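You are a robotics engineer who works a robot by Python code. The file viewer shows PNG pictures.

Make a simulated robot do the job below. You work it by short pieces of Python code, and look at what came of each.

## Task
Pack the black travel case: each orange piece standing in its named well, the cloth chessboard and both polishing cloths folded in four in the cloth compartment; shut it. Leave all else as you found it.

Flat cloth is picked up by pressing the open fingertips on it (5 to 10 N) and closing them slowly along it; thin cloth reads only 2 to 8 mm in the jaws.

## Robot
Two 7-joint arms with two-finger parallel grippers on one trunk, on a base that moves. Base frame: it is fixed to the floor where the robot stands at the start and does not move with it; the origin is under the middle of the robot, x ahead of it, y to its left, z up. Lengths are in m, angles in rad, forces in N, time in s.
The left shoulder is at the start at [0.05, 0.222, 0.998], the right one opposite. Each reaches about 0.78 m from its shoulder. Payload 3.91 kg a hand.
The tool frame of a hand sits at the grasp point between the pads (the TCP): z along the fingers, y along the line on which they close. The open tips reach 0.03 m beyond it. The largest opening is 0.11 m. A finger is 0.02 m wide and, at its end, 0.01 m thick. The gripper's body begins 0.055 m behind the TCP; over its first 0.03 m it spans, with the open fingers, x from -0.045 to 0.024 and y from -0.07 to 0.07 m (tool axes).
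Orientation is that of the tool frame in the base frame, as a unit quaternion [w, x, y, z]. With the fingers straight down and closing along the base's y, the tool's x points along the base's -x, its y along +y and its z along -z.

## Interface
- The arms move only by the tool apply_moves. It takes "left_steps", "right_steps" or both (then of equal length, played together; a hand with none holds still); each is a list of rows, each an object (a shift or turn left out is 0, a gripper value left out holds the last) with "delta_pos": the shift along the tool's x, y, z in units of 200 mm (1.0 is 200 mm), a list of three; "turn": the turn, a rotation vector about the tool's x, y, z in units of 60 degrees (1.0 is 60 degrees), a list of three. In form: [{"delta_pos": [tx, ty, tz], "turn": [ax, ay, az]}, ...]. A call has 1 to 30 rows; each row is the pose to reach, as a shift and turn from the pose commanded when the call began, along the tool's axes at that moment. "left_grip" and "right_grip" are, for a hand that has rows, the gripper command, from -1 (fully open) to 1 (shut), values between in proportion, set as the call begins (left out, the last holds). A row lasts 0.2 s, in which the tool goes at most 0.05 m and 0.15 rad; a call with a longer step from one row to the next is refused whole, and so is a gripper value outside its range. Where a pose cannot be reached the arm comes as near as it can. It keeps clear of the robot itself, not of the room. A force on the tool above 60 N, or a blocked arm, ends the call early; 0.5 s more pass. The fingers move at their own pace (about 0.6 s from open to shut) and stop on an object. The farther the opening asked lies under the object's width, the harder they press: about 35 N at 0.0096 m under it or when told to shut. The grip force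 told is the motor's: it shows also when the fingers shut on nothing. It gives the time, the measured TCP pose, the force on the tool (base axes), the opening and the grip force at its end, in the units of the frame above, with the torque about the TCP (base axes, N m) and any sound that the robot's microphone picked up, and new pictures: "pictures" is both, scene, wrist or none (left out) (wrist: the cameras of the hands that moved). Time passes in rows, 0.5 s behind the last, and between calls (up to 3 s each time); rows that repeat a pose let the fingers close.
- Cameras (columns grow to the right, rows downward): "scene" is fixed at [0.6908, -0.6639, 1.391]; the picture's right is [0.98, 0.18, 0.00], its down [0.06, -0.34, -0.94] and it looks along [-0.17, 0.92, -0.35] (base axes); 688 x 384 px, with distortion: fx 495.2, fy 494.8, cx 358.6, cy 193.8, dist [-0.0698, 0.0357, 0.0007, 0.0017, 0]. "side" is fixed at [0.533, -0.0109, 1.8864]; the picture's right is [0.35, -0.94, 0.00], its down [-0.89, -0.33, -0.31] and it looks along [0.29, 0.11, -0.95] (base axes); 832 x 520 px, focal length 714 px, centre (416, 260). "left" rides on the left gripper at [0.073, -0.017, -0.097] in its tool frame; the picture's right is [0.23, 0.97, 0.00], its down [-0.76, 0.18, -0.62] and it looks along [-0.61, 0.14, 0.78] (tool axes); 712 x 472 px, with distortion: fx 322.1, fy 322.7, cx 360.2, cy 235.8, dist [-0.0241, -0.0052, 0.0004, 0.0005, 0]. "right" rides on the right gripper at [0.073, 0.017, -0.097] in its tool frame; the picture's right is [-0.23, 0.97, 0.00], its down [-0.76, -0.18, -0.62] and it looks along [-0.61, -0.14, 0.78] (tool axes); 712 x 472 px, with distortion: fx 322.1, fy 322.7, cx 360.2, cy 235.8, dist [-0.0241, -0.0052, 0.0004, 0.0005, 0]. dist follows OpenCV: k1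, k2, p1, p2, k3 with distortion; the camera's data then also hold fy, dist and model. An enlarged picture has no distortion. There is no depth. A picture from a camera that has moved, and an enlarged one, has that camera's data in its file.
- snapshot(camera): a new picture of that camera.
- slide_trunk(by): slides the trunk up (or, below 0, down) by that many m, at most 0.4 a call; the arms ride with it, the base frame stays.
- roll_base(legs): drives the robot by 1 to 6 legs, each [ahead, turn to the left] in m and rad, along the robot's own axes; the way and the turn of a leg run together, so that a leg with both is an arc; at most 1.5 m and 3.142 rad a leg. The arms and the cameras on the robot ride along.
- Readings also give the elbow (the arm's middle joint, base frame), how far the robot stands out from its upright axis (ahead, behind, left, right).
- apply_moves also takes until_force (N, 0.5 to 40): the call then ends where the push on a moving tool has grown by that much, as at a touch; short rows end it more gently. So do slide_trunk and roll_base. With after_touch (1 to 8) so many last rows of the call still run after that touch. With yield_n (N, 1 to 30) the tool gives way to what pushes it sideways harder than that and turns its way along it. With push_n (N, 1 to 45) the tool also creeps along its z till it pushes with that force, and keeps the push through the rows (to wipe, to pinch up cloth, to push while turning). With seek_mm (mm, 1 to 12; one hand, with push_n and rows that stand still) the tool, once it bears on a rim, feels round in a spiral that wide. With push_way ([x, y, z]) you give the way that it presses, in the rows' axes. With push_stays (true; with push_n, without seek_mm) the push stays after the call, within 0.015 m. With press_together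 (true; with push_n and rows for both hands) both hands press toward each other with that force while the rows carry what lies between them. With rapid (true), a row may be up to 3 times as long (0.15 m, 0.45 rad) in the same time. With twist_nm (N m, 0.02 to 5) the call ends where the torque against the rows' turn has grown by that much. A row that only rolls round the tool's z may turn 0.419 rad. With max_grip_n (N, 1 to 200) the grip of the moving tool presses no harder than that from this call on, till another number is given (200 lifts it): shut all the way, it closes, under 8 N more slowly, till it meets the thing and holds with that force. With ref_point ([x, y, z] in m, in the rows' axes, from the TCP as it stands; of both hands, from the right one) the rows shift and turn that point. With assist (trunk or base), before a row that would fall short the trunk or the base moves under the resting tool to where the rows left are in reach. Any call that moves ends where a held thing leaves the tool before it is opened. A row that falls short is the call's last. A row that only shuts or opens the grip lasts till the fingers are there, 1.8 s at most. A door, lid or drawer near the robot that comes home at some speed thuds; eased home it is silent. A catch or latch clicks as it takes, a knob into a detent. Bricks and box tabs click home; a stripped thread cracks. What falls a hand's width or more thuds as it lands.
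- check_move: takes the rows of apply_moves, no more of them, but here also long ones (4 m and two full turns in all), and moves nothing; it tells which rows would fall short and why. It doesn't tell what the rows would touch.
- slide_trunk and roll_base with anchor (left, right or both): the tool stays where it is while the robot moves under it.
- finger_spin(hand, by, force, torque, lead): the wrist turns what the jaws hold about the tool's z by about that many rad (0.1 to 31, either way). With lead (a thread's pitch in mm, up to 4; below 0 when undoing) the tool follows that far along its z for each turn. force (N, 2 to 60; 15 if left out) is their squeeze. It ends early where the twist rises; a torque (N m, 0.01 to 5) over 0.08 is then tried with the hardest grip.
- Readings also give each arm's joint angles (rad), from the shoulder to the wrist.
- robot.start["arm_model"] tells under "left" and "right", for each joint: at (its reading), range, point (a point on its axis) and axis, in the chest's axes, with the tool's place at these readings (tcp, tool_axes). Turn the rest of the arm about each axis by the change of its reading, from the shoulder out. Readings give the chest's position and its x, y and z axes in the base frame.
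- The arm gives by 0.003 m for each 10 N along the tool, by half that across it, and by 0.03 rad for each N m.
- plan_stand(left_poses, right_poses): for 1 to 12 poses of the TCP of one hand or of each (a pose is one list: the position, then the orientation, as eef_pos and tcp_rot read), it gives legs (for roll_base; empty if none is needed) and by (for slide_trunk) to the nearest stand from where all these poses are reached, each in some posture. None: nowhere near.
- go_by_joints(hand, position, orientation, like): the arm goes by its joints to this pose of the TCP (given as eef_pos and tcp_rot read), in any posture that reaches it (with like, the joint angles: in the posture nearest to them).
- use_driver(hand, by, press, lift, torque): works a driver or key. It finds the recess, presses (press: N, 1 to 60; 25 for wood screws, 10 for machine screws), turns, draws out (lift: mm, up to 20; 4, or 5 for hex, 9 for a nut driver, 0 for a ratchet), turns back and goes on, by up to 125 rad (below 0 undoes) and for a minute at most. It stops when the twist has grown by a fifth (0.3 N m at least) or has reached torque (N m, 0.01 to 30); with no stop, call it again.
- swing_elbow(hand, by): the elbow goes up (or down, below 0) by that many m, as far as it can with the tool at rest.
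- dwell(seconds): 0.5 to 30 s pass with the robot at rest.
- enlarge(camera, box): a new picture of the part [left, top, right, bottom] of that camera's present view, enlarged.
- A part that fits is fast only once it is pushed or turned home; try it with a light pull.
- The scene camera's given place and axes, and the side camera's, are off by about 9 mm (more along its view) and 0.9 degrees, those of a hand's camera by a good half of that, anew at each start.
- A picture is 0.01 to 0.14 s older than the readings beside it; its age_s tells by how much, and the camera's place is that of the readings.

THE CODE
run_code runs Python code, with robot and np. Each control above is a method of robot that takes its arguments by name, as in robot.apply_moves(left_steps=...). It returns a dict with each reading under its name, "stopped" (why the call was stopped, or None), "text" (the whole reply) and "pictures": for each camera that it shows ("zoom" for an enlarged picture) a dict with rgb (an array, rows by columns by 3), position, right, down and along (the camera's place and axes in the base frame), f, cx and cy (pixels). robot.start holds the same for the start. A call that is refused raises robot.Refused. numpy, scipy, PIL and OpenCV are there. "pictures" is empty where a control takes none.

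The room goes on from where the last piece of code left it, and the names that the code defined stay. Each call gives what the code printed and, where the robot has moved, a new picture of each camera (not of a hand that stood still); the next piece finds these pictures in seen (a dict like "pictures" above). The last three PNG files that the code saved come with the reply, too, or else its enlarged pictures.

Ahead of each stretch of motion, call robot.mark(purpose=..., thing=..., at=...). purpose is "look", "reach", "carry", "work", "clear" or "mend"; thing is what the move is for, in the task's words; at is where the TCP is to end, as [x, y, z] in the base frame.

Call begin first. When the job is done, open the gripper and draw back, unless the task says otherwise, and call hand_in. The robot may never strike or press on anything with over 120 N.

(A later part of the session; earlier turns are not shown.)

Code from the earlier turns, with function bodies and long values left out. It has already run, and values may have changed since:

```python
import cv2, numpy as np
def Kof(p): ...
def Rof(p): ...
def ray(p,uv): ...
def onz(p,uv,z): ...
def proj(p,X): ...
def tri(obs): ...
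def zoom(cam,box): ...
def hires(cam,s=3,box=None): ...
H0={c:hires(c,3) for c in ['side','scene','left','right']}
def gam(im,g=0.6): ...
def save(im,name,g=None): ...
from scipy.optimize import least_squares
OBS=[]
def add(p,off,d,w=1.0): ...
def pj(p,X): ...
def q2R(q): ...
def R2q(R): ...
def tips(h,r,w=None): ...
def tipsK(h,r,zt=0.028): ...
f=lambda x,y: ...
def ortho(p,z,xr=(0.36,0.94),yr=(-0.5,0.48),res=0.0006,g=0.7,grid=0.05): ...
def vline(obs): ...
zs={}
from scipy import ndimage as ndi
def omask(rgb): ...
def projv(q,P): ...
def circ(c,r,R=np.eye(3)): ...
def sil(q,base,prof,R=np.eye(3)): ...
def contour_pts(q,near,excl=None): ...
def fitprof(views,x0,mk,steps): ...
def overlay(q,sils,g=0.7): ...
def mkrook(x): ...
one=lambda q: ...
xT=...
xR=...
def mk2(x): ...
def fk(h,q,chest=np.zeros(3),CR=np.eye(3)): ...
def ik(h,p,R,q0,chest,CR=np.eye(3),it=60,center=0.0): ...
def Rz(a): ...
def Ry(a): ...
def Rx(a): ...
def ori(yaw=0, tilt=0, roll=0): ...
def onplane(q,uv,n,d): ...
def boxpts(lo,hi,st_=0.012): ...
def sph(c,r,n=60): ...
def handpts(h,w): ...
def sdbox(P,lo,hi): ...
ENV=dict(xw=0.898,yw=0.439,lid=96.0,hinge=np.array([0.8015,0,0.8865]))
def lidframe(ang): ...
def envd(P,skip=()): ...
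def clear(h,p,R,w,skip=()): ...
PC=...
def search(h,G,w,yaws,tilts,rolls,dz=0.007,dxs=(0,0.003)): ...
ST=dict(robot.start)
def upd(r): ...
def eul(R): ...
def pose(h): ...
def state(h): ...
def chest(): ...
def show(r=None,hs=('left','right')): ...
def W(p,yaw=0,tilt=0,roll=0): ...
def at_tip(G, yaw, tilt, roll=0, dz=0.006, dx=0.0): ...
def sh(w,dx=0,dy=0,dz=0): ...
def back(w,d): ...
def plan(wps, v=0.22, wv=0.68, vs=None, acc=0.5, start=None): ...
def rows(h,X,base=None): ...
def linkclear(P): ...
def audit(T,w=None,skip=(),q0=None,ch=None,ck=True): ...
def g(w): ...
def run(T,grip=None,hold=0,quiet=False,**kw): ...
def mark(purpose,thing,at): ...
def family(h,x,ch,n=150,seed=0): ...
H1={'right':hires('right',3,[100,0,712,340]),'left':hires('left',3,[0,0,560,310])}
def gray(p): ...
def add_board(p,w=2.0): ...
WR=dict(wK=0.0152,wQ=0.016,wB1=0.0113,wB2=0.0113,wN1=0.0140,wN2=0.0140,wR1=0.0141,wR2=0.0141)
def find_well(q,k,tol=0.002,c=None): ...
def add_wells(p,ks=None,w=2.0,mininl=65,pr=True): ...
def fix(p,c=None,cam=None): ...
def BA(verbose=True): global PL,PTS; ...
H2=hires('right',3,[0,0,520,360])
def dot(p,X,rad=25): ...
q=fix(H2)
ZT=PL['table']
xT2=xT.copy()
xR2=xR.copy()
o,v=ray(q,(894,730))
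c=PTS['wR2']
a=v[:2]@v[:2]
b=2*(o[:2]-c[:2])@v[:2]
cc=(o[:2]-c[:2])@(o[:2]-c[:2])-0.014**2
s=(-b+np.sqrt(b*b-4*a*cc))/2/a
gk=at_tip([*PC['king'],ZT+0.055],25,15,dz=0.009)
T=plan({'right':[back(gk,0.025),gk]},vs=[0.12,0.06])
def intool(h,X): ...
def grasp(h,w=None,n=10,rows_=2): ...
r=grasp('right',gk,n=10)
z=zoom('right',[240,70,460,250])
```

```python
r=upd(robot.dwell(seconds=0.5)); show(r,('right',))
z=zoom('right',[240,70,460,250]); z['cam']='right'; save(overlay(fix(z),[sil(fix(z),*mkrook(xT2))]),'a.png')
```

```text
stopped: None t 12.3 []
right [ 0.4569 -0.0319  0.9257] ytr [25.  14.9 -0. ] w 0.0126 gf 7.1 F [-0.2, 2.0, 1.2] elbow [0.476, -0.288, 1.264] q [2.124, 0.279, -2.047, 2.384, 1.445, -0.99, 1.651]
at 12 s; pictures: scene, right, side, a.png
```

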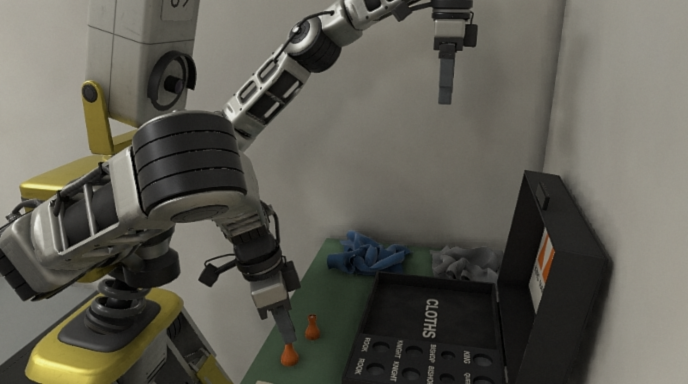

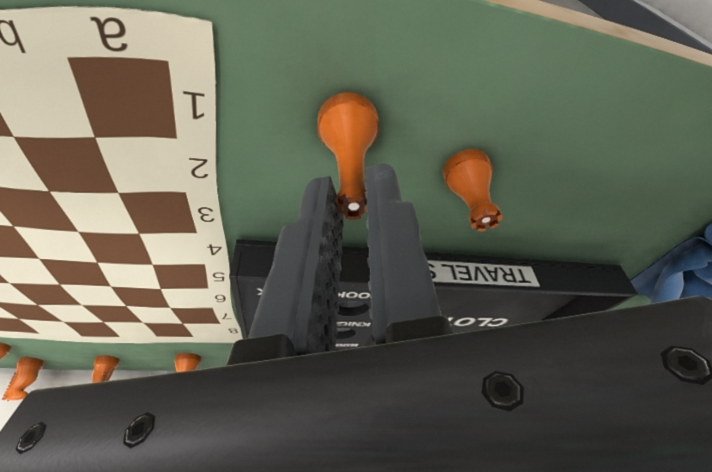

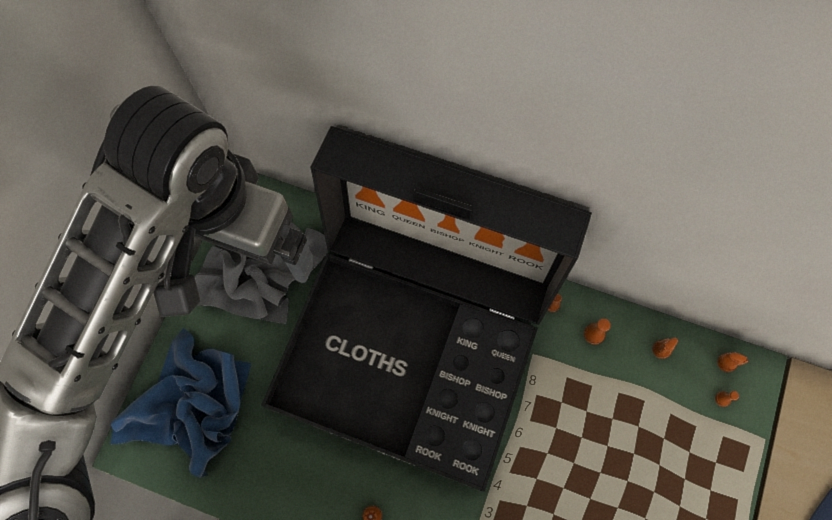

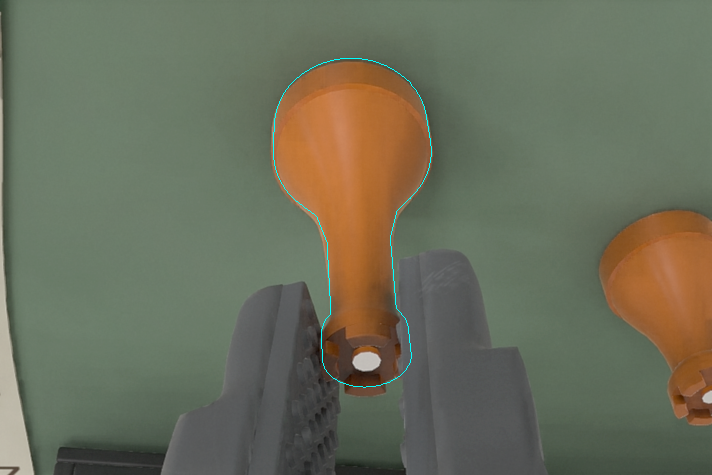

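```python
ZW=PL['wells']; WD=0.0075
HB={'right':intool('right',[*PC['king'],ZT])}
def over(h,k,dz,yaw,tilt,roll=0):
    return W(np.r_[PTS[k][:2],ZW+dz]-ori(yaw,tilt,roll)@HB[h],yaw,tilt,roll)
s=state('right'); e=over('right','wK',0.004,20,s[4],s[5])
wp=[sh(s,0.004,0,0.03),W([0.56,-0.02,e[2]+0.03],23,*s[4:]),sh(e,-0.025,0,0.025),sh(e,0,0,0.008),e]
T=plan({'right':wp},vs=[0.15,0.22,0.22,0.12,0.05]); audit(T)
mark('carry','orange king',over('right','wK',-WD,20,s[4],s[5]))
r=run(T)
def basefit(h,rb,hb=0.0055,box=None,pr=True,name='a.png',k=None):
    # where the held piece's foot is, from the outline of its base in the hand camera (height taken from the grasp)
    p,R=pose(h); B=p+R@HB[h]; sp=robot.snapshot(camera=h)['pictures'][h]; sp['cam']=h
    u=projv(fix(sp),B+[0,0,0.012]); z=zoom(h,[max(0,u[0]-96),max(0,u[1]-64),max(0,u[0]-96)+192,max(0,u[1]-64)+128]); z['cam']=h; q=fix(z)
    a=q['rgb'].astype(np.float32); O=ndi.gaussian_filter(a[...,0]-a[...,2],0.8)
    d=(q['position']-B)[:2]; a0=np.arctan2(d[1],d[0]); th=a0+np.radians(np.linspace(-62,62,50)); U=np.stack([np.cos(th),np.sin(th),0*th],-1)
    c=B.copy()
    for tl in(0.005,0.0015):
        rr=rb+np.linspace(-tl,tl,101); uv=projv(q,c+U[:,None]*rr[None,:,None]); I=ndi.map_coordinates(O,[uv[...,1],uv[...,0]],order=1,mode='nearest')
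        D=-np.gradient(I,axis=1)/(np.maximum.accumulate(I[:,::-1],axis=1)[:,::-1]+12); j=D.argmax(1); P=c[:2]+U[:,:2]*rr[j][:,None]
        f=least_squares(lambda x:(np.linalg.norm(P-x,axis=1)-rb)/0.0001,c[:2],loss='cauchy',x_scale=0.001); c[:2]=f.x
    im=gam(q['rgb'],0.6).copy()
    for X,col in [(circ(c,rb),(0,255,255))]+([(circ([*PTS[k][:2],ZW],WR[k]),(0,255,0))] if k else []):
        for u in projv(q,X): cv2.circle(im,(int(round(u[0])),int(round(u[1]))),1,col,-1)
    save(im,name)
    if pr: print('foot',c,'vs expected (mm)',((c-B)*1000).round(2),'fit',np.abs(f.fun).mean().round(2), '' if k is None else ('off well (mm)',((c-PTS[k])*1000).round(2)))
    return c,q
c,q=basefit('right',0.0142,k='wK')
```

```text
right 12 rows {'f': ('lid', 0.0339), 'b': ('lid', 0.0246), 'arm': ('lid', 0.06)} ikerr 0.0001 q [ 1.82  0.05 -1.98  0.98  1.87 -1.17  0.53] elbow [ 0.515 -0.22   1.184]
check: every row is in reach
stopped: None t 15.2 []
right [ 0.7641 -0.0048  0.9591] ytr [19.9 14.9  0.1] w 0.0126 gf 7.4 F [-1.5, -0.4, 1.1] elbow [0.515, -0.223, 1.182] q [1.812, 0.061, -1.957, 0.991, 1.847, -1.178, 0.538]
foot [ 0.7688 -0.0034  0.8844] vs expected (mm) [ 0.29 -0.34  0.  ] fit 0.84 ('off well (mm)', array([-0.58, -1.14,  3.41]))
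at 15 s; pictures: scene, right, side, a.png
```

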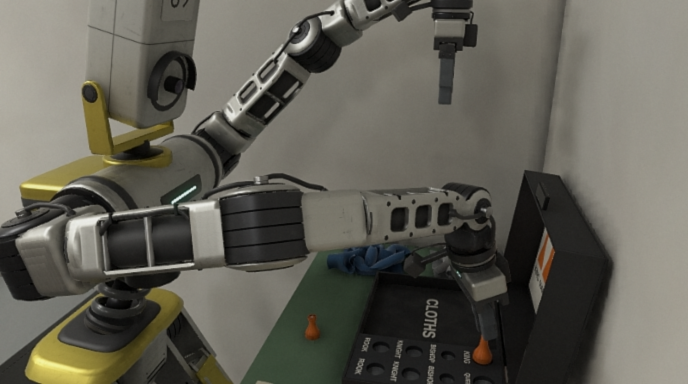

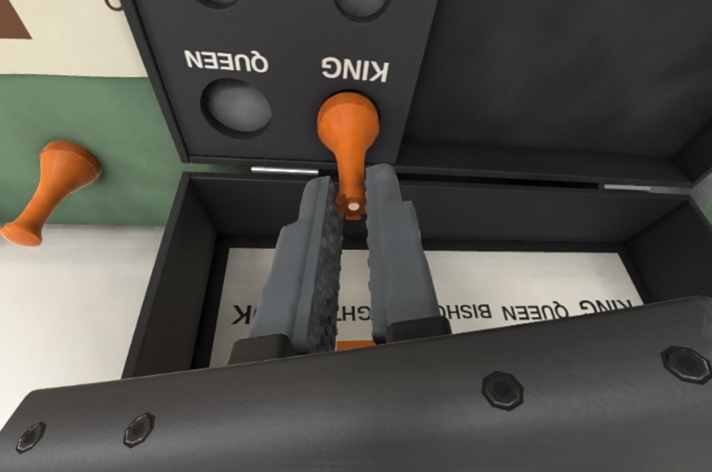

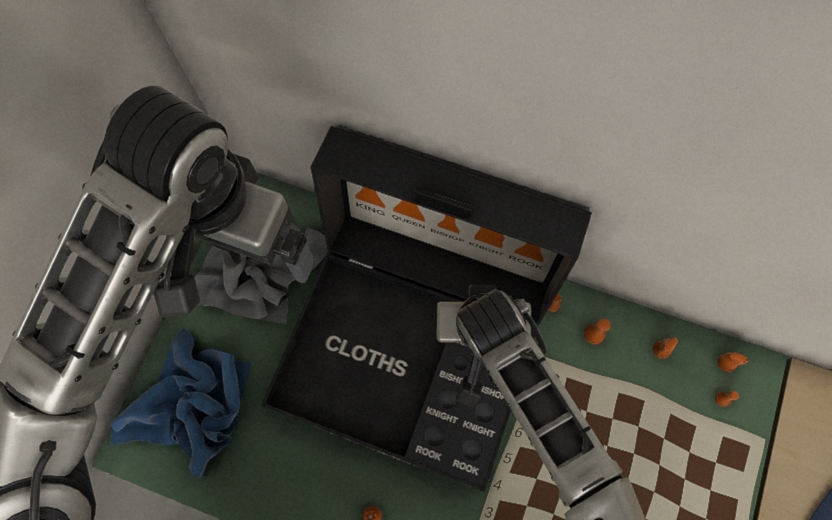

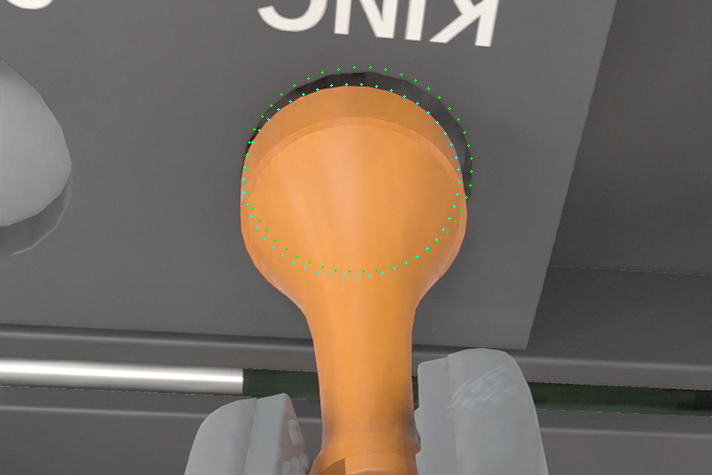

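```python
WR.update(wK=0.0151,wQ=0.0159,wB1=0.0111,wB2=0.0111,wN1=0.0139,wN2=0.0139,wR1=0.0139,wR2=0.0139)
def rimfit(q,k,span=65):
    c=np.r_[PTS[k][:2],ZW]; G=ndi.gaussian_filter(q['rgb'].astype(np.float32).mean(2),1.0); om=ndi.binary_dilation(omask(q['rgb']),iterations=3)
    d=(q['position']-c)[:2]; th=np.arctan2(d[1],d[0])+np.radians(np.linspace(-span,span,60)); U=np.stack([np.cos(th),np.sin(th),0*th],-1)
    rr=WR[k]+np.linspace(-0.002,0.002,81); uv=projv(q,c+U[:,None]*rr[None,:,None]); I=ndi.map_coordinates(G,[uv[...,1],uv[...,0]],order=1,mode='nearest')
    bad=ndi.map_coordinates(om.astype(float),[uv[...,1],uv[...,0]],order=0,mode='nearest')>0
    D=np.abs(np.gradient(I,axis=1))*~bad; j=D.argmax(1); s=D.max(1); ok=s>0.35*np.percentile(s,75); P=(c[:2]+U[:,:2]*rr[j][:,None])[ok]
    f=least_squares(lambda x:np.r_[(np.linalg.norm(P-x,axis=1)-WR[k])/0.0001,(x-c[:2])/0.0003],c[:2],loss='cauchy',x_scale=0.001)
    print('rim vs map (mm)',((f.x-c[:2])*1000).round(2),'n',int((np.abs(f.fun)<2).sum())); return np.r_[f.x,ZW]
wc=rimfit(q,'wK'); print((wc-c)*1000)
def insert(h,c,wc,extra=0.0):
    s=state(h); d=wc-c; zend=d[2]-WD-extra
    X=np.array([sh(s,d[0],d[1],d[2]*0.25),sh(s,d[0],d[1],d[2]*0.6)]+[sh(s,d[0],d[1],z) for z in np.linspace(d[2]*0.6,zend,4)[1:]])
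    r=run({h:X},until_force=6); p,R=pose(h); print('foot z',(p+R@HB[h])[2],'floor',ZW-WD); return r
r=insert('right',c,wc)
def peek(h,name='a.png',g_=0.6,box=(250,60,460,240)):
    z=zoom(h,box); z['cam']=h; save(z['rgb'],name,g_); return z
z=peek('right')
```

```text
rim vs map (mm) [ 0.45 -0.12] n 53
[ 1.0308  1.0144 -3.3678]
stopped: None t 16.6 []
right [ 0.7658 -0.0033  0.9485] ytr [19.7 15.  -0. ] w 0.0126 gf 6.5 F [-1.1, -0.9, 1.3] elbow [0.517, -0.221, 1.1761] q [1.789, 0.052, -1.96, 0.979, 1.834, -1.164, 0.538]
foot z 0.8737681790062286 floor 0.8734926734489624
at 17 s; pictures: scene, right, side, a.png
```

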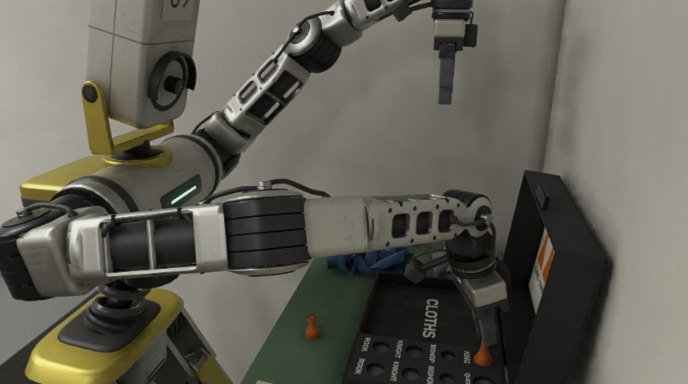

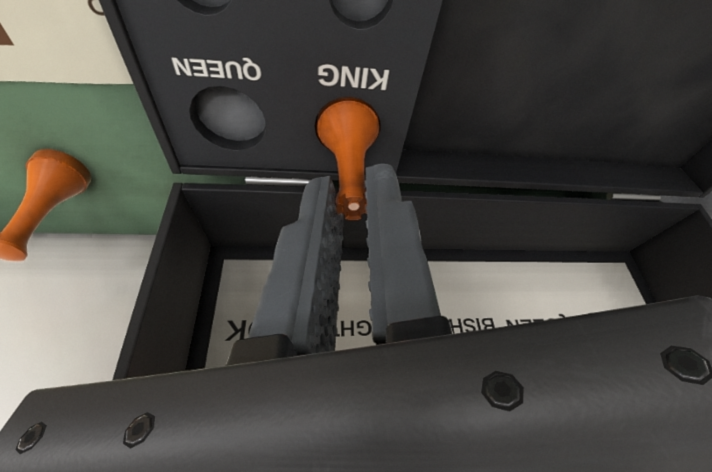

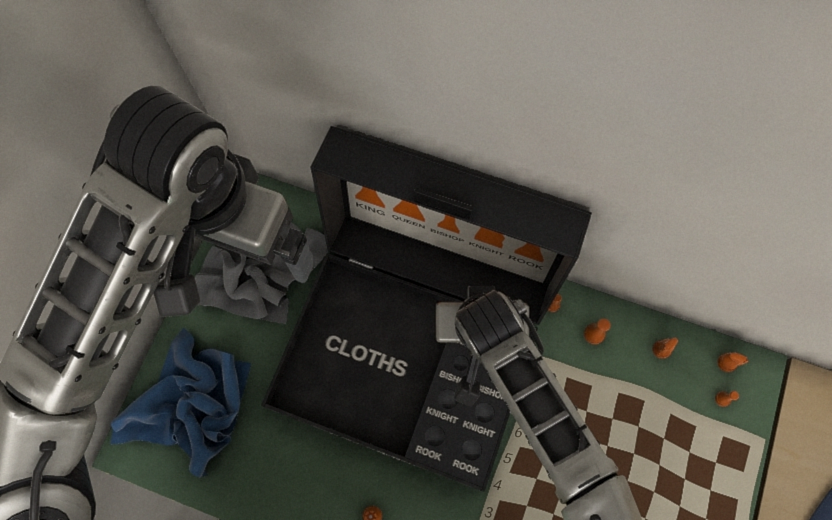

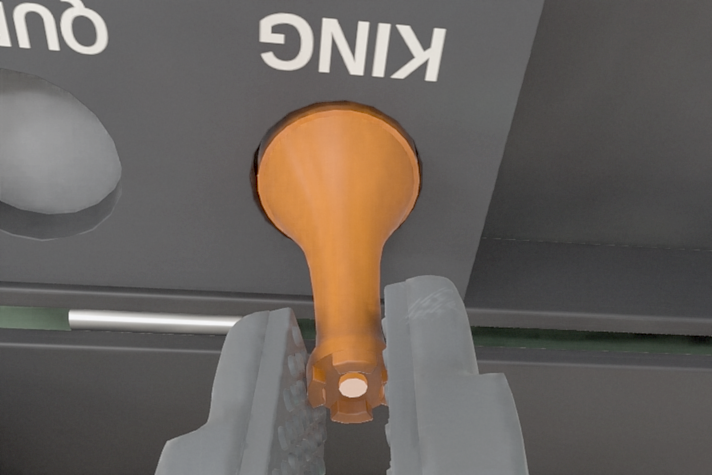

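```python
def crop(p,X,rad):
    q=fix(p); u=projv(q,X); x0,y0=max(0,int(u[0]-rad)),max(0,int(u[1]-rad)); o=dict(q); o['rgb']=q['rgb'][y0:y0+2*rad,x0:x0+2*rad]; o['cx']=q['cx']-x0; o['cy']=q['cy']-y0; return o
def view(p,xy,rad,zc=0.02):
    q=crop(p,[*xy,ZT+zc],rad); return (q,contour_pts(q,projv(q,[*xy,ZT+0.008])),one(q))
def mkq(x):
    X,Y,rb,H,rh,rn,rm=x
    return (X,Y,ZT),[(0,rb),(0.006,rb),(H*0.42,rm),(H*0.72,rn),(H*0.82,rn),(H-0.006,rh),(H-0.004,rh),(H-0.001,rh*0.55),(H,0.001)]
def mkb(x):
    X,Y,rb,H,rh,rn,rm=x
    return (X,Y,ZT),[(0,rb),(0.0045,rb),(H*0.42,rm),(H*0.72,rn),(H-0.007,rn),(H-0.005,rh),(H-0.002,rh),(H,rh*0.8)]
V=[view(zs['far1'],PC['queen'],150),view(H1['right'],PC['queen'],80),view(H1['left'],PC['queen'],130)]
xQ,c_=fitprof(V,np.array([0.829,-0.1724,0.0152,0.063,0.0088,0.0055,0.008]),mkq,np.array([1,1,.5,1,.5,.5,.5])*0.001); print('queen',xQ,c_)
V2=[view(zs['far2'],PC['bish2'],120),view(H1['right'],PC['bish2'],42),view(H2,PC['bish2'],90)]
xB2,c_=fitprof(V2,np.array([0.80,-0.371,0.0105,0.044,0.0058,0.004,0.0055]),mkb,np.array([1,1,.5,1,.5,.5,.5])*0.001); print('bish2',xB2,c_)
PC['queen']=xQ[:2]; PC['bish2']=xB2[:2]
gq=at_tip([*PC['queen'],ZT+xQ[3]-0.005],5,20,dz=0.009); hq=back(gq,0.045)
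s=state('right')
wp=[back(s,0.03),W([0.745,-0.08,1.0],12,19),W([0.765,-0.16,0.995],6,20),hq]
T=plan({'right':wp},vs=[0.12,0.22,0.22,0.15]); audit(T,0.036)
mark('clear','orange king',back(s,0.03))
r=run({'right':np.array([s])},grip={'right':0.036},max_grip_n=200,quiet=True); print(ST['right_grip_width'])
mark('reach','orange queen',gq)
r=run(T)
z=zoom('right',[250,60,460,240]); z['cam']='right'; save(overlay(fix(z),[sil(fix(z),*mkq(xQ))]),'a.png')
```

```text
queen [ 0.8293 -0.1734  0.0152  0.0659  0.0087  0.0049  0.0061] 1564.7192441961633
bish2 [ 0.8015 -0.3721  0.0105  0.045   0.0056  0.0043  0.005 ] 1611.2813828616406
right 9 rows {'f': ('lid', 0.0345), 'b': ('lid', 0.0247), 'arm': ('lid', 0.063)} ikerr 0.0002 q [ 1.86  0.4  -2.03  1.09  1.78 -1.11  0.56] elbow [ 0.495 -0.324  1.191]
check: every row is in reach
0.0355
stopped: None t 19.5 []
right [ 0.8072 -0.1751  0.9727] ytr [ 5.4 19.9 -0.1] w 0.0355 gf 0.0 F [-1.9, 1.2, 2.5] elbow [0.495, -0.3231, 1.192] q [1.869, 0.4, -2.044, 1.089, 1.801, -1.098, 0.546]
at 19 s; pictures: scene, right, side, a.png
```

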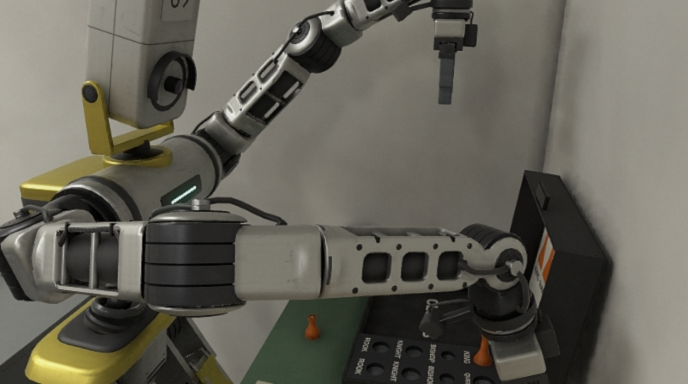

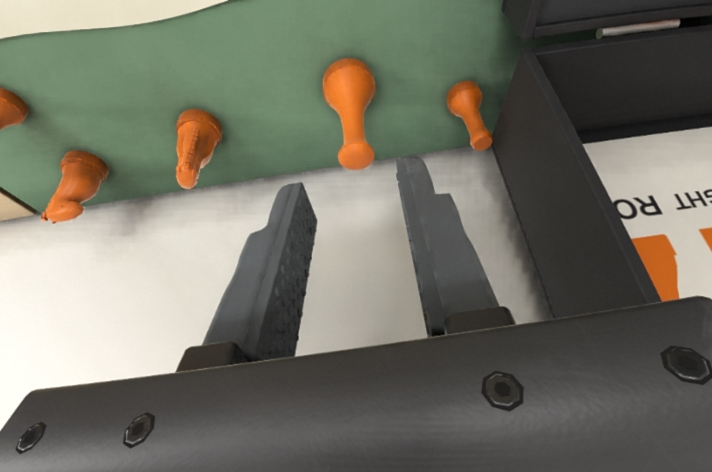

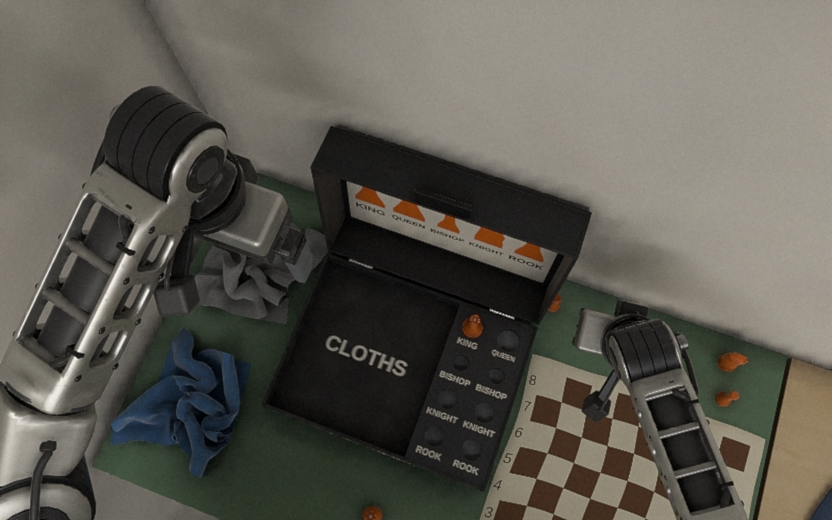

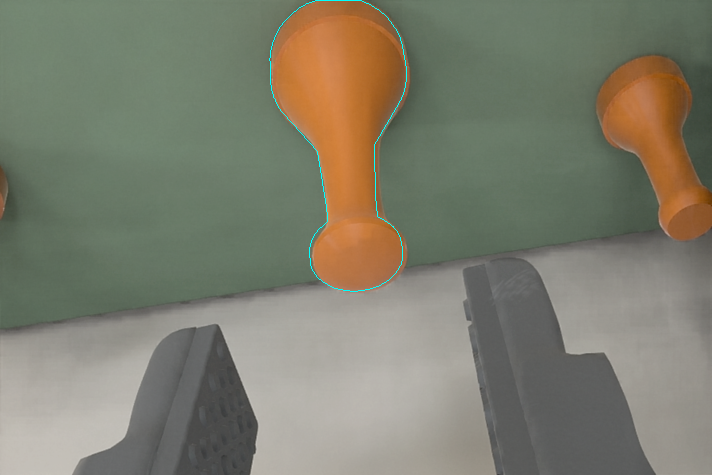

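```python
H3=hires('right',4,[0,0,600,260]); save(H3['rgb'][:,:2300],'b.png',0.7)
V=[view(H3,PC['queen'],330,0.04)]
f=lambda x:mkq(np.r_[x,xQ[2:]])
xy,c_=fitprof(V,xQ[:2],f,np.array([.5,.5])*0.001); print('queen',xy,xy-xQ[:2]); PC['queen']=xy
V=[view(H3,PC['bish1']+[0.002,0],260,0.025)]
xB1,c_=fitprof(V,np.r_[0.85,-0.103,xB2[2:]],mkb,np.array([.5,.5,.3,.5,.3,.3,.3])*0.001); print('bish1',xB1,c_); PC['bish1']=xB1[:2]
gq=at_tip([*PC['queen'],ZT+xQ[3]-0.005],5,20,dz=0.009)
T=plan({'right':[back(gq,0.015),gq]},vs=[0.1,0.05]); r=run(T,grip={'right':0.03},quiet=True)
print(intool('right',[*PC['queen'],ZT+xQ[3]-0.005]))
def grasp(h,w,n=12,rows_=4):
    r=run({h:np.array([w]*rows_)},grip={h:0.0},max_grip_n=n,quiet=True)
    if ST[h+'_gripper_force']<n*0.5: r=upd(robot.dwell(seconds=0.5))
    show(r,(h,)); return r
r=grasp('right',gq)
z=zoom('right',[250,60,460,240]); z['cam']='right'; save(overlay(fix(z),[sil(fix(z),*f(xy))]),'a.png')
```

```text
queen [ 0.8296 -0.1729] [0.0003 0.0004]
bish1 [ 0.8507 -0.1021  0.0105  0.0446  0.0058  0.0043  0.0046] 1767.7589126436872
[ 0.0012 -0.      0.02  ]
stopped: None t 21.9 []
right [ 0.8225 -0.1737  0.9311] ytr [ 5.1 20.   0.3] w 0.0168 gf 10.2 F [0.0, 0.2, 0.4] elbow [0.506, -0.309, 1.164] q [1.763, 0.351, -2.03, 0.976, 1.778, -1.047, 0.515]
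at 22 s; pictures: scene, right, side, a.png
```

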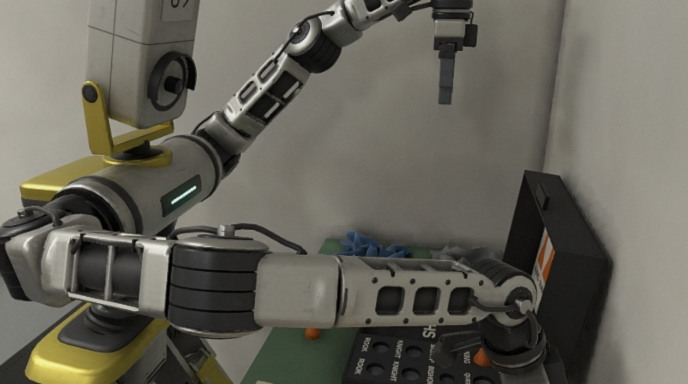

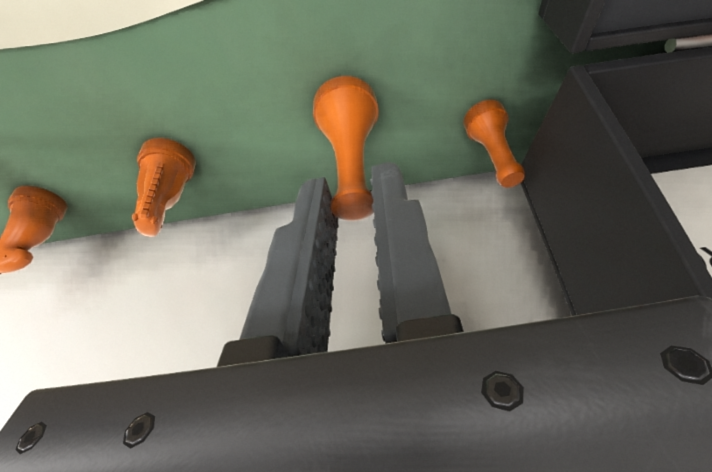

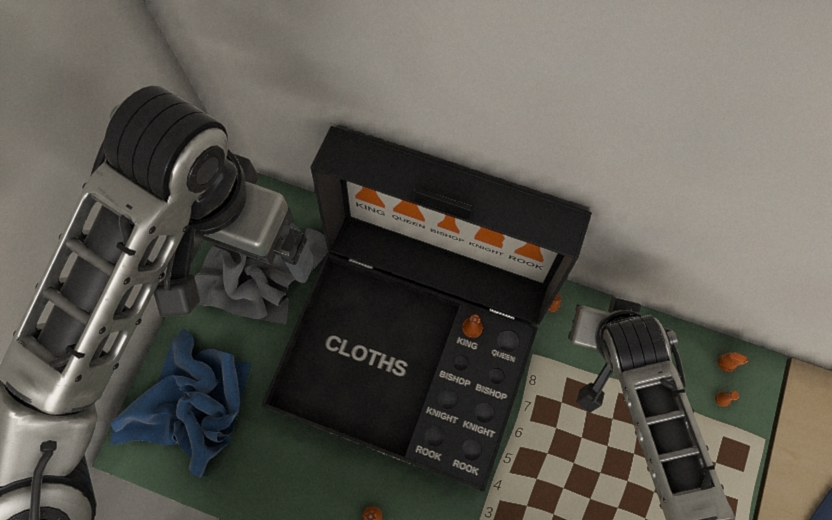

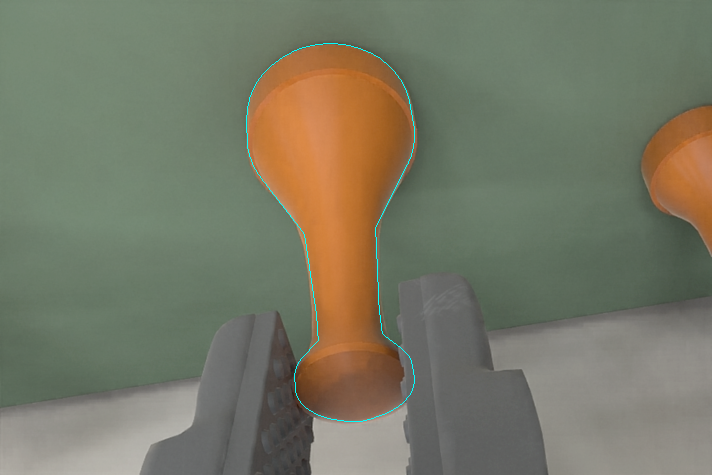

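```python
HB['right']=intool('right',[*PC['queen'],ZT])
s=state('right'); e=over('right','wQ',0.004,8,s[4],s[5])
wp=[sh(s,-0.008,0,0.025),W([0.775,-0.14,e[2]+0.018],6,*s[4:]),sh(e,0,-0.015,0.017),sh(e,0,0,0.007),e]
T=plan({'right':wp},vs=[0.15,0.2,0.2,0.1,0.05]); audit(T)
mark('carry','orange queen',over('right','wQ',-WD,8,s[4],s[5]))
r=run(T)
c,q=basefit('right',0.0152,k='wQ'); wc=rimfit(q,'wQ'); print((wc-c)*1000)
```

```text
right 7 rows {'f': ('lid', 0.0241), 'b': ('lid', 0.0212), 'arm': ('lid', 0.066)} ikerr 0.0001 q [ 1.89  0.23 -2.03  1.24  1.74 -1.09  0.84] elbow [ 0.505 -0.274  1.203]
check: every row is in reach
stopped: None t 23.7 []
right [ 0.7628 -0.0571  0.9644] ytr [ 7.6 19.9  0.1] w 0.0168 gf 9.9 F [-1.7, -0.8, 1.7] elbow [0.505, -0.271, 1.204] q [1.899, 0.22, -2.039, 1.234, 1.752, -1.082, 0.843]
foot [ 0.7696 -0.0561  0.8842] vs expected (mm) [-0.13  0.2   0.  ] fit 0.62 ('off well (mm)', array([0.17, 0.17, 3.25]))
rim vs map (mm) [-0.33  0.19] n 54
[-0.4984  0.0247 -3.2555]
at 24 s; pictures: scene, right, side, a.png
```

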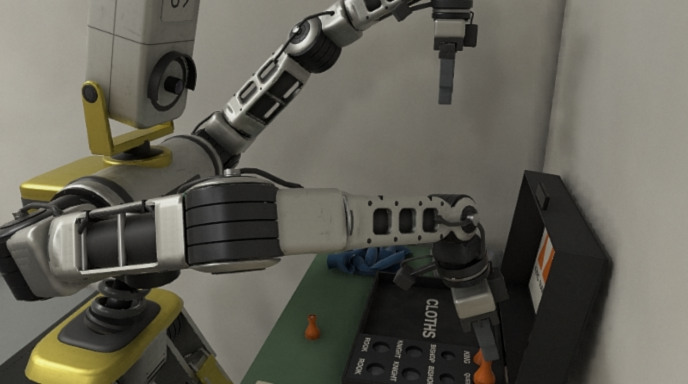

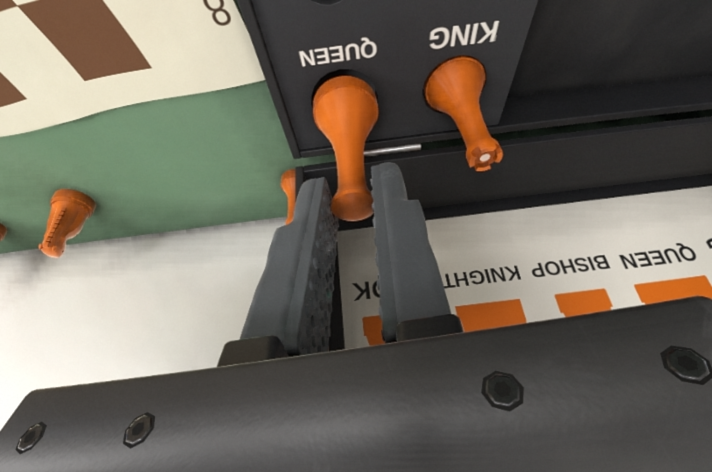

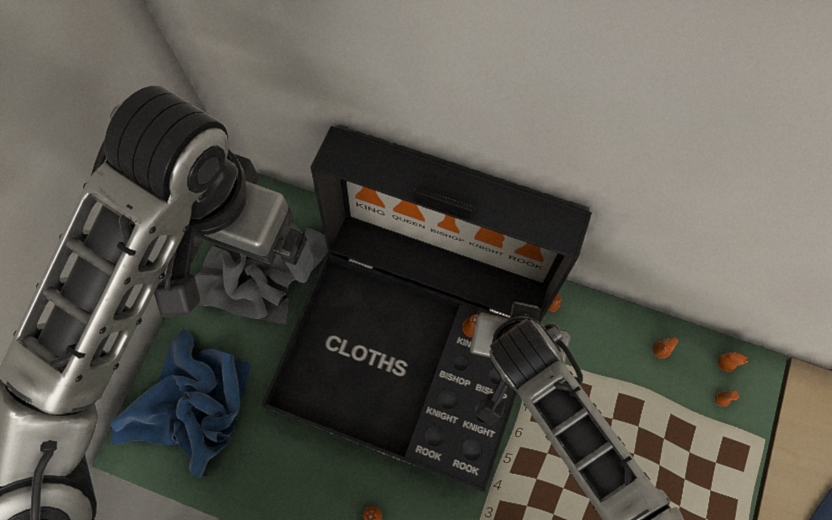

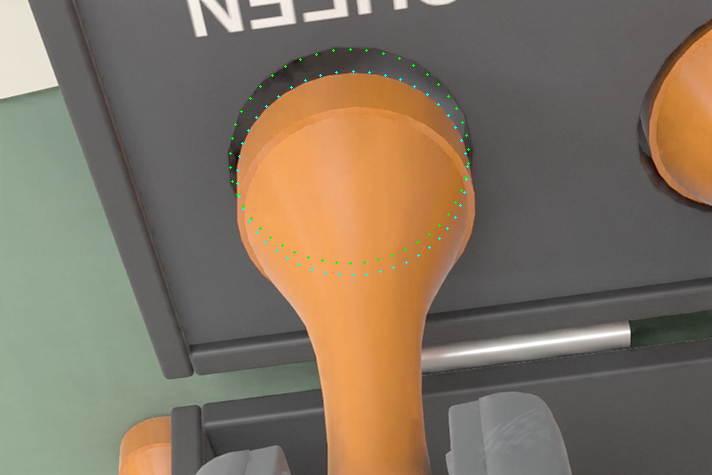

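```python
r=insert('right',c,wc); z=peek('right'); save(H3['rgb'][300:950,0:1100],'b.png',0.8); save(H3['rgb'][0:900,1500:2400],'c.png',0.5)
```

```text
stopped: None t 25.2 []
right [ 0.7625 -0.0569  0.9537] ytr [ 7.6 19.7  0.2] w 0.0168 gf 10.0 F [-1.5, 0.6, 1.6] elbow [0.507, -0.271, 1.199] q [1.88, 0.22, -2.046, 1.237, 1.737, -1.065, 0.853]
foot z 0.873535338441328 floor 0.8734926734489624
at 25 s; pictures: scene, right, side, a.png, b.png, c.png
```

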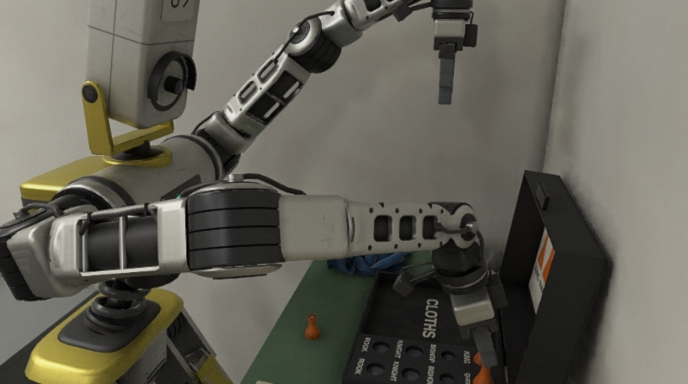

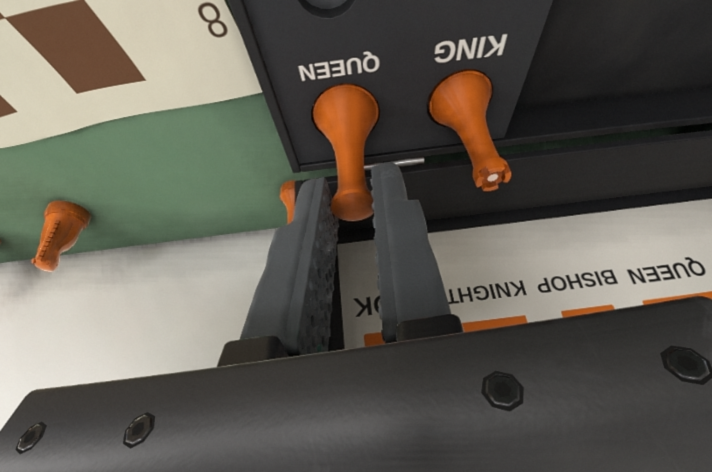

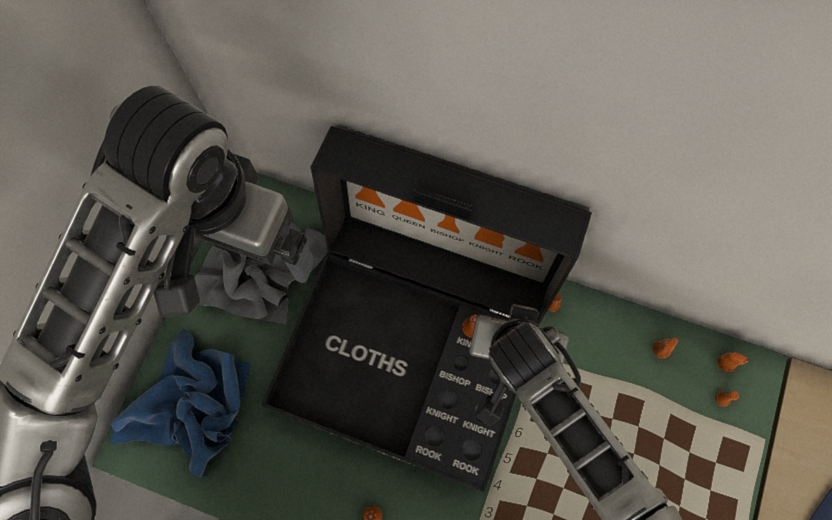

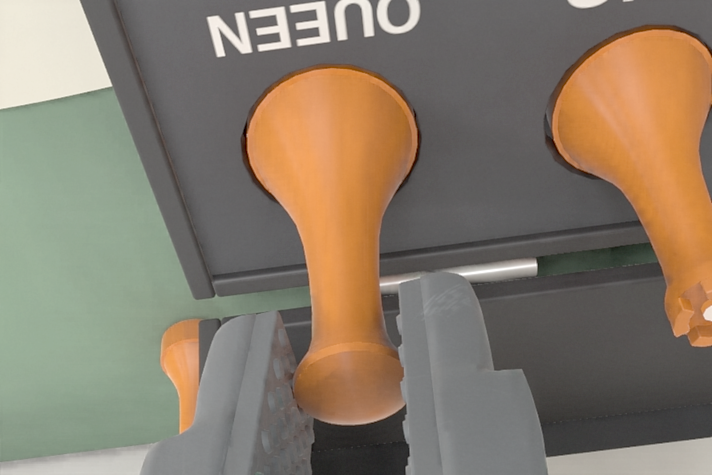

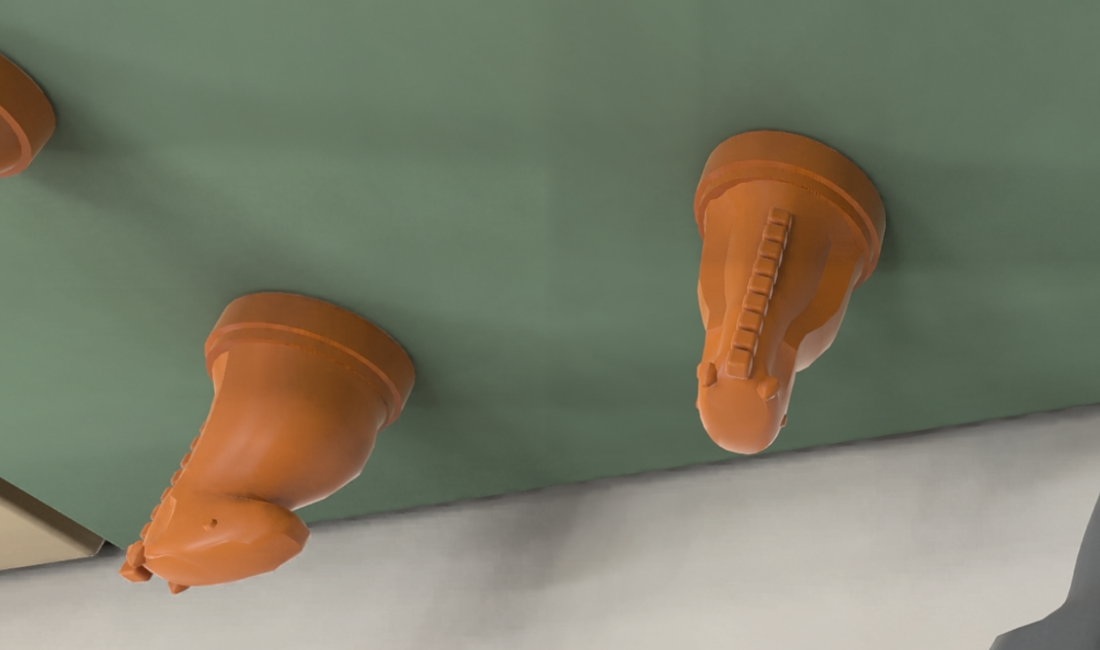

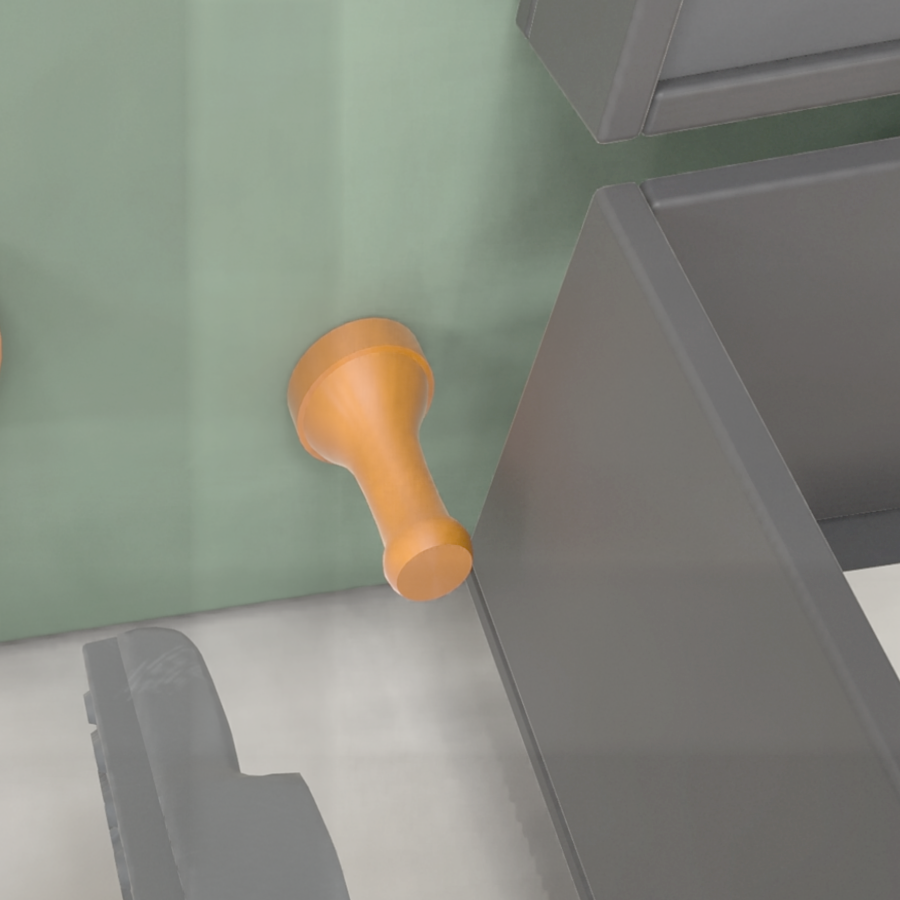

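```python
print({k:PTS[k] for k in['lFR','lBR','lFL','lBL','cFR','cFL','cNL','cNR','tFL','tFR']})
q3=fix(H3)
for uv in[(597,188),(473,553),(598,142)]: print(onplane(q3,np.array(uv)+[1500,0],[0,1,0],-0.0897))
FS,FL,FC=fix(H0['side']),fix(H0['left']),fix(H0['scene']); FL1=fix(H1['left'])
print('wall corner',vline([(FS,(150+450,300)),(FS,(262+450,500)),(FL,(1265,945)),(FL,(1284,1048)),(FC,(991+650,450)),(FC,(984+650,510)),(FL1,(1345,640)),(FL1,(1440,900))]))
```

```text
{'lFR': array([ 0.829 , -0.0901,  1.1231]), 'lBR': array([ 0.8916, -0.0903,  1.1165]), 'lFL': array([0.8298, 0.2391, 1.122 ]), 'lBL': array([0.892 , 0.2391, 1.116 ]), 'cFR': array([ 0.8009, -0.0895,  0.8822]), 'cFL': array([0.801 , 0.2389, 0.8821]), 'cNL': array([0.5635, 0.2392, 0.8822]), 'cNR': array([ 0.5625, -0.0896,  0.8821]), 'tFL': array([0.8959, 0.4362, 0.8509]), 'tFR': array([ 0.895 , -0.4465,  0.852 ])}
[ 0.8052 -0.0897  0.8848]
[ 0.8626 -0.0897  0.8803]
[ 0.8015 -0.0897  0.8819]
wall corner [0.8997 0.441 ]
at 25 s; pictures: none, as the robot has not moved
```

```python
ENV.update(xw=0.8997,yw=0.441,hinge=np.array([0.8035,0,0.884]))
def envd(P,skip=()):
    D={}
    D['back']=ENV['xw']-P[:,0]; D['leftwall']=ENV['yw']-P[:,1]
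    D['table']=sdbox(P,(0.402,-1.2,ZT-0.03),(0.9,0.44,ZT))
    D['case']=np.maximum(sdbox(P,(0.5625,-0.0897,ZT-0.01),(0.8015,0.2392,0.8822)),-sdbox(P,(0.568,0.029,ZT+0.004),(0.796,0.234,ZT+0.2)))
    u,n=lidframe(ENV['lid']); Q=P-ENV['hinge']; Lq=np.stack([Q@u,P[:,1],Q@n],-1)
    D['lid']=np.maximum(sdbox(Lq,(0.001,-0.0900,0.001),(0.240,0.2392,0.064)),-sdbox(Lq,(0.006,-0.085,-0.1),(0.235,0.2342,0.059)))
    D['shorts']=sdbox(P,(0.37,-0.9,ZT),(0.88,-0.462,ZT+0.025))
    for k,(xy,z0,H) in STAND.items():
        z=np.clip(P[:,2],z0,z0+H); r=np.interp((z-z0)/H,[0,0.15,0.5,1],[0.015,0.015,0.008,0.009])
        D[k]=np.hypot(np.maximum(np.hypot(P[:,0]-xy[0],P[:,1]-xy[1])-r,0),P[:,2]-z)
    return {k:v for k,v in D.items() if k not in skip}
PC['kn1']=np.array([0.841,-0.272]); PC['kn2']=np.array([0.855,-0.366])
STAND=dict(king=(PTS['wK'],ZW-WD,0.058),queen=(PTS['wQ'],ZW-WD,0.066),kn1=(PC['kn1'],ZT,0.046),kn2=(PC['kn2'],ZT,0.046),bish2=(PC['bish2'],ZT,0.045),rook1=(PC['rook1'],ZT,0.041))
G=np.r_[PC['bish1'],ZT+0.0412]
o=search('right',G,0.022,[90,85,80,75],[26,30,35,40],[-8,-12,-15,-18],dz=0.0055,dxs=(0.002,))
for ro in [-8,-12,-15,-18]:
    for x in sorted([x for x in o if x[3]==ro],key=lambda x:-x[0])[:3]: print(x)
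gb=at_tip(G,85,30,-14,dz=0.0055,dx=-0.002); print(gb,clear('right',gb[:3],ori(*gb[3:]),0.022))
s=state('right'); hb_=back(gb,0.035)
wp=[back(s,0.028),W([0.755,-0.12,0.985],22,23,-3),W([0.785,-0.165,0.965],55,27,-9),hb_]
T=plan({'right':wp},vs=[0.12,0.22,0.22,0.15]); audit(T,0.032,skip=('queen',))
```

```text
(-0.0003, 85, 30, -8, 0.002, {'f': ('lid', 0.0007), 'b': ('back', -0.0003)})
(-0.0004, 85, 35, -8, 0.002, {'f': ('lid', 0.0007), 'b': ('back', -0.0004)})
(-0.0006, 85, 26, -8, 0.002, {'f': ('lid', 0.0008), 'b': ('back', -0.0006)})
(0.0016, 85, 26, -12, 0.002, {'f': ('lid', 0.0008), 'b': ('back', 0.0051)})
(0.0014, 85, 30, -12, 0.002, {'f': ('lid', 0.0007), 'b': ('back', 0.0046)})
(0.0014, 85, 35, -12, 0.002, {'f': ('lid', 0.0007), 'b': ('back', 0.0038)})
(0.0037, 90, 26, -15, 0.002, {'f': ('lid', 0.0025), 'b': ('back', 0.0037)})
(0.0026, 90, 30, -15, 0.002, {'f': ('lid', 0.0025), 'b': ('back', 0.0026)})
(0.0016, 85, 26, -15, 0.002, {'f': ('lid', 0.0008), 'b': ('lid', 0.0055)})
(0.005, 90, 26, -18, 0.002, {'f': ('lid', 0.0025), 'b': ('back', 0.0076)})
(0.005, 90, 30, -18, 0.002, {'f': ('lid', 0.0025), 'b': ('back', 0.0063)})
(0.0046, 90, 35, -18, 0.002, {'f': ('lid', 0.0024), 'b': ('back', 0.0046)})
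[  0.8449  -0.1152   0.9109  85.      30.     -14.    ] {'f': ('lid', 0.0007), 'b': ('back', 0.007)}
right 14 rows {'f': ('lid', 0.0171), 'b': ('back', 0.0158), 'arm': ('back', 0.062)} ikerr 0.0002 q [ 1.58  0.34 -1.68  0.69  2.08 -1.1  -1.32] elbow [ 0.511 -0.303  1.117]
check: every row is in reach
at 25 s; pictures: scene, side
```

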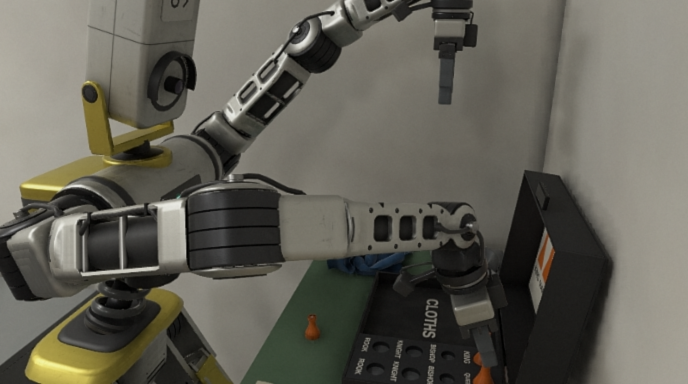

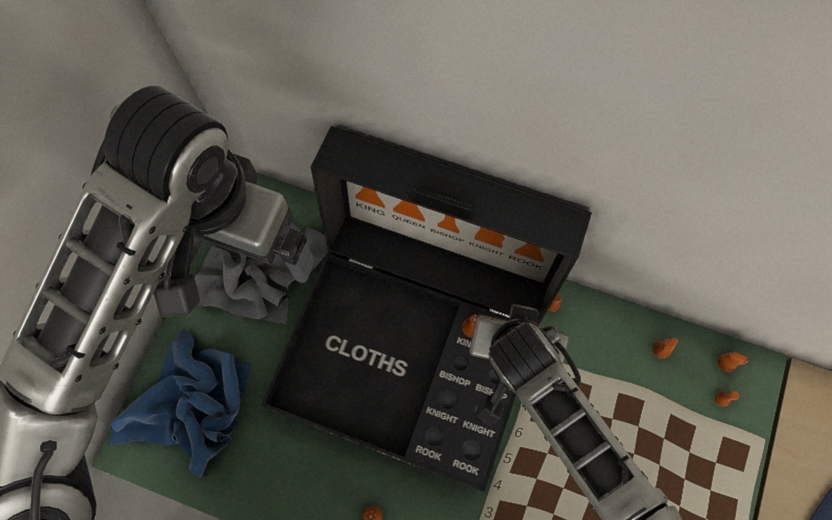

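```python
gb=at_tip(G,87,29,-15,dz=0.0055,dx=-0.003); print(gb,clear('right',gb[:3],ori(*gb[3:]),0.024))
hb_=back(gb,0.03); wp[-1]=hb_
def release(h,thing,w=0.032):
    s=state(h); mark('clear',thing,back(s,0.028)); r=run({h:np.array([s])},grip={h:w},max_grip_n=200,quiet=True); print('opened',ST[h+'_grip_width'])
T=plan({'right':wp},vs=[0.12,0.22,0.22,0.15])
release('right','orange queen',0.028)
mark('reach','orange bishop',gb); r=run(T)
z=zoom('right',[250,60,460,240]); z['cam']='right'; qz=fix(z); im=overlay(qz,[sil(qz,*mkb(xB1))],0.55)
u,n=lidframe(96)
for t in np.linspace(0,1,30):
    for X in (ENV['hinge']+[0,-0.09,0]+u*0.001+n*(0.001+0.063*t),ENV['hinge']+[0,-0.09,0]+u*0.06*t+n*0.064):
        cv2.circle(im,tuple(int(a) for a in projv(qz,X)),1,(0,255,0),-1)
save(im,'a.png')
```

```text
[  0.8451  -0.1159   0.9106  87.      29.     -15.    ] {'f': ('lid', 0.0023), 'b': ('back', 0.006)}
opened 0.0278
stopped: None t 29.0 []
right [ 0.8371 -0.1292  0.9368] ytr [ 87.4  28.9 -15.4] w 0.0278 gf 0.1 F [-1.2, -1.8, 1.1] elbow [0.512, -0.299, 1.115] q [1.567, 0.321, -1.677, 0.675, 2.066, -1.098, -1.361]
at 29 s; pictures: scene, right, side, a.png
```

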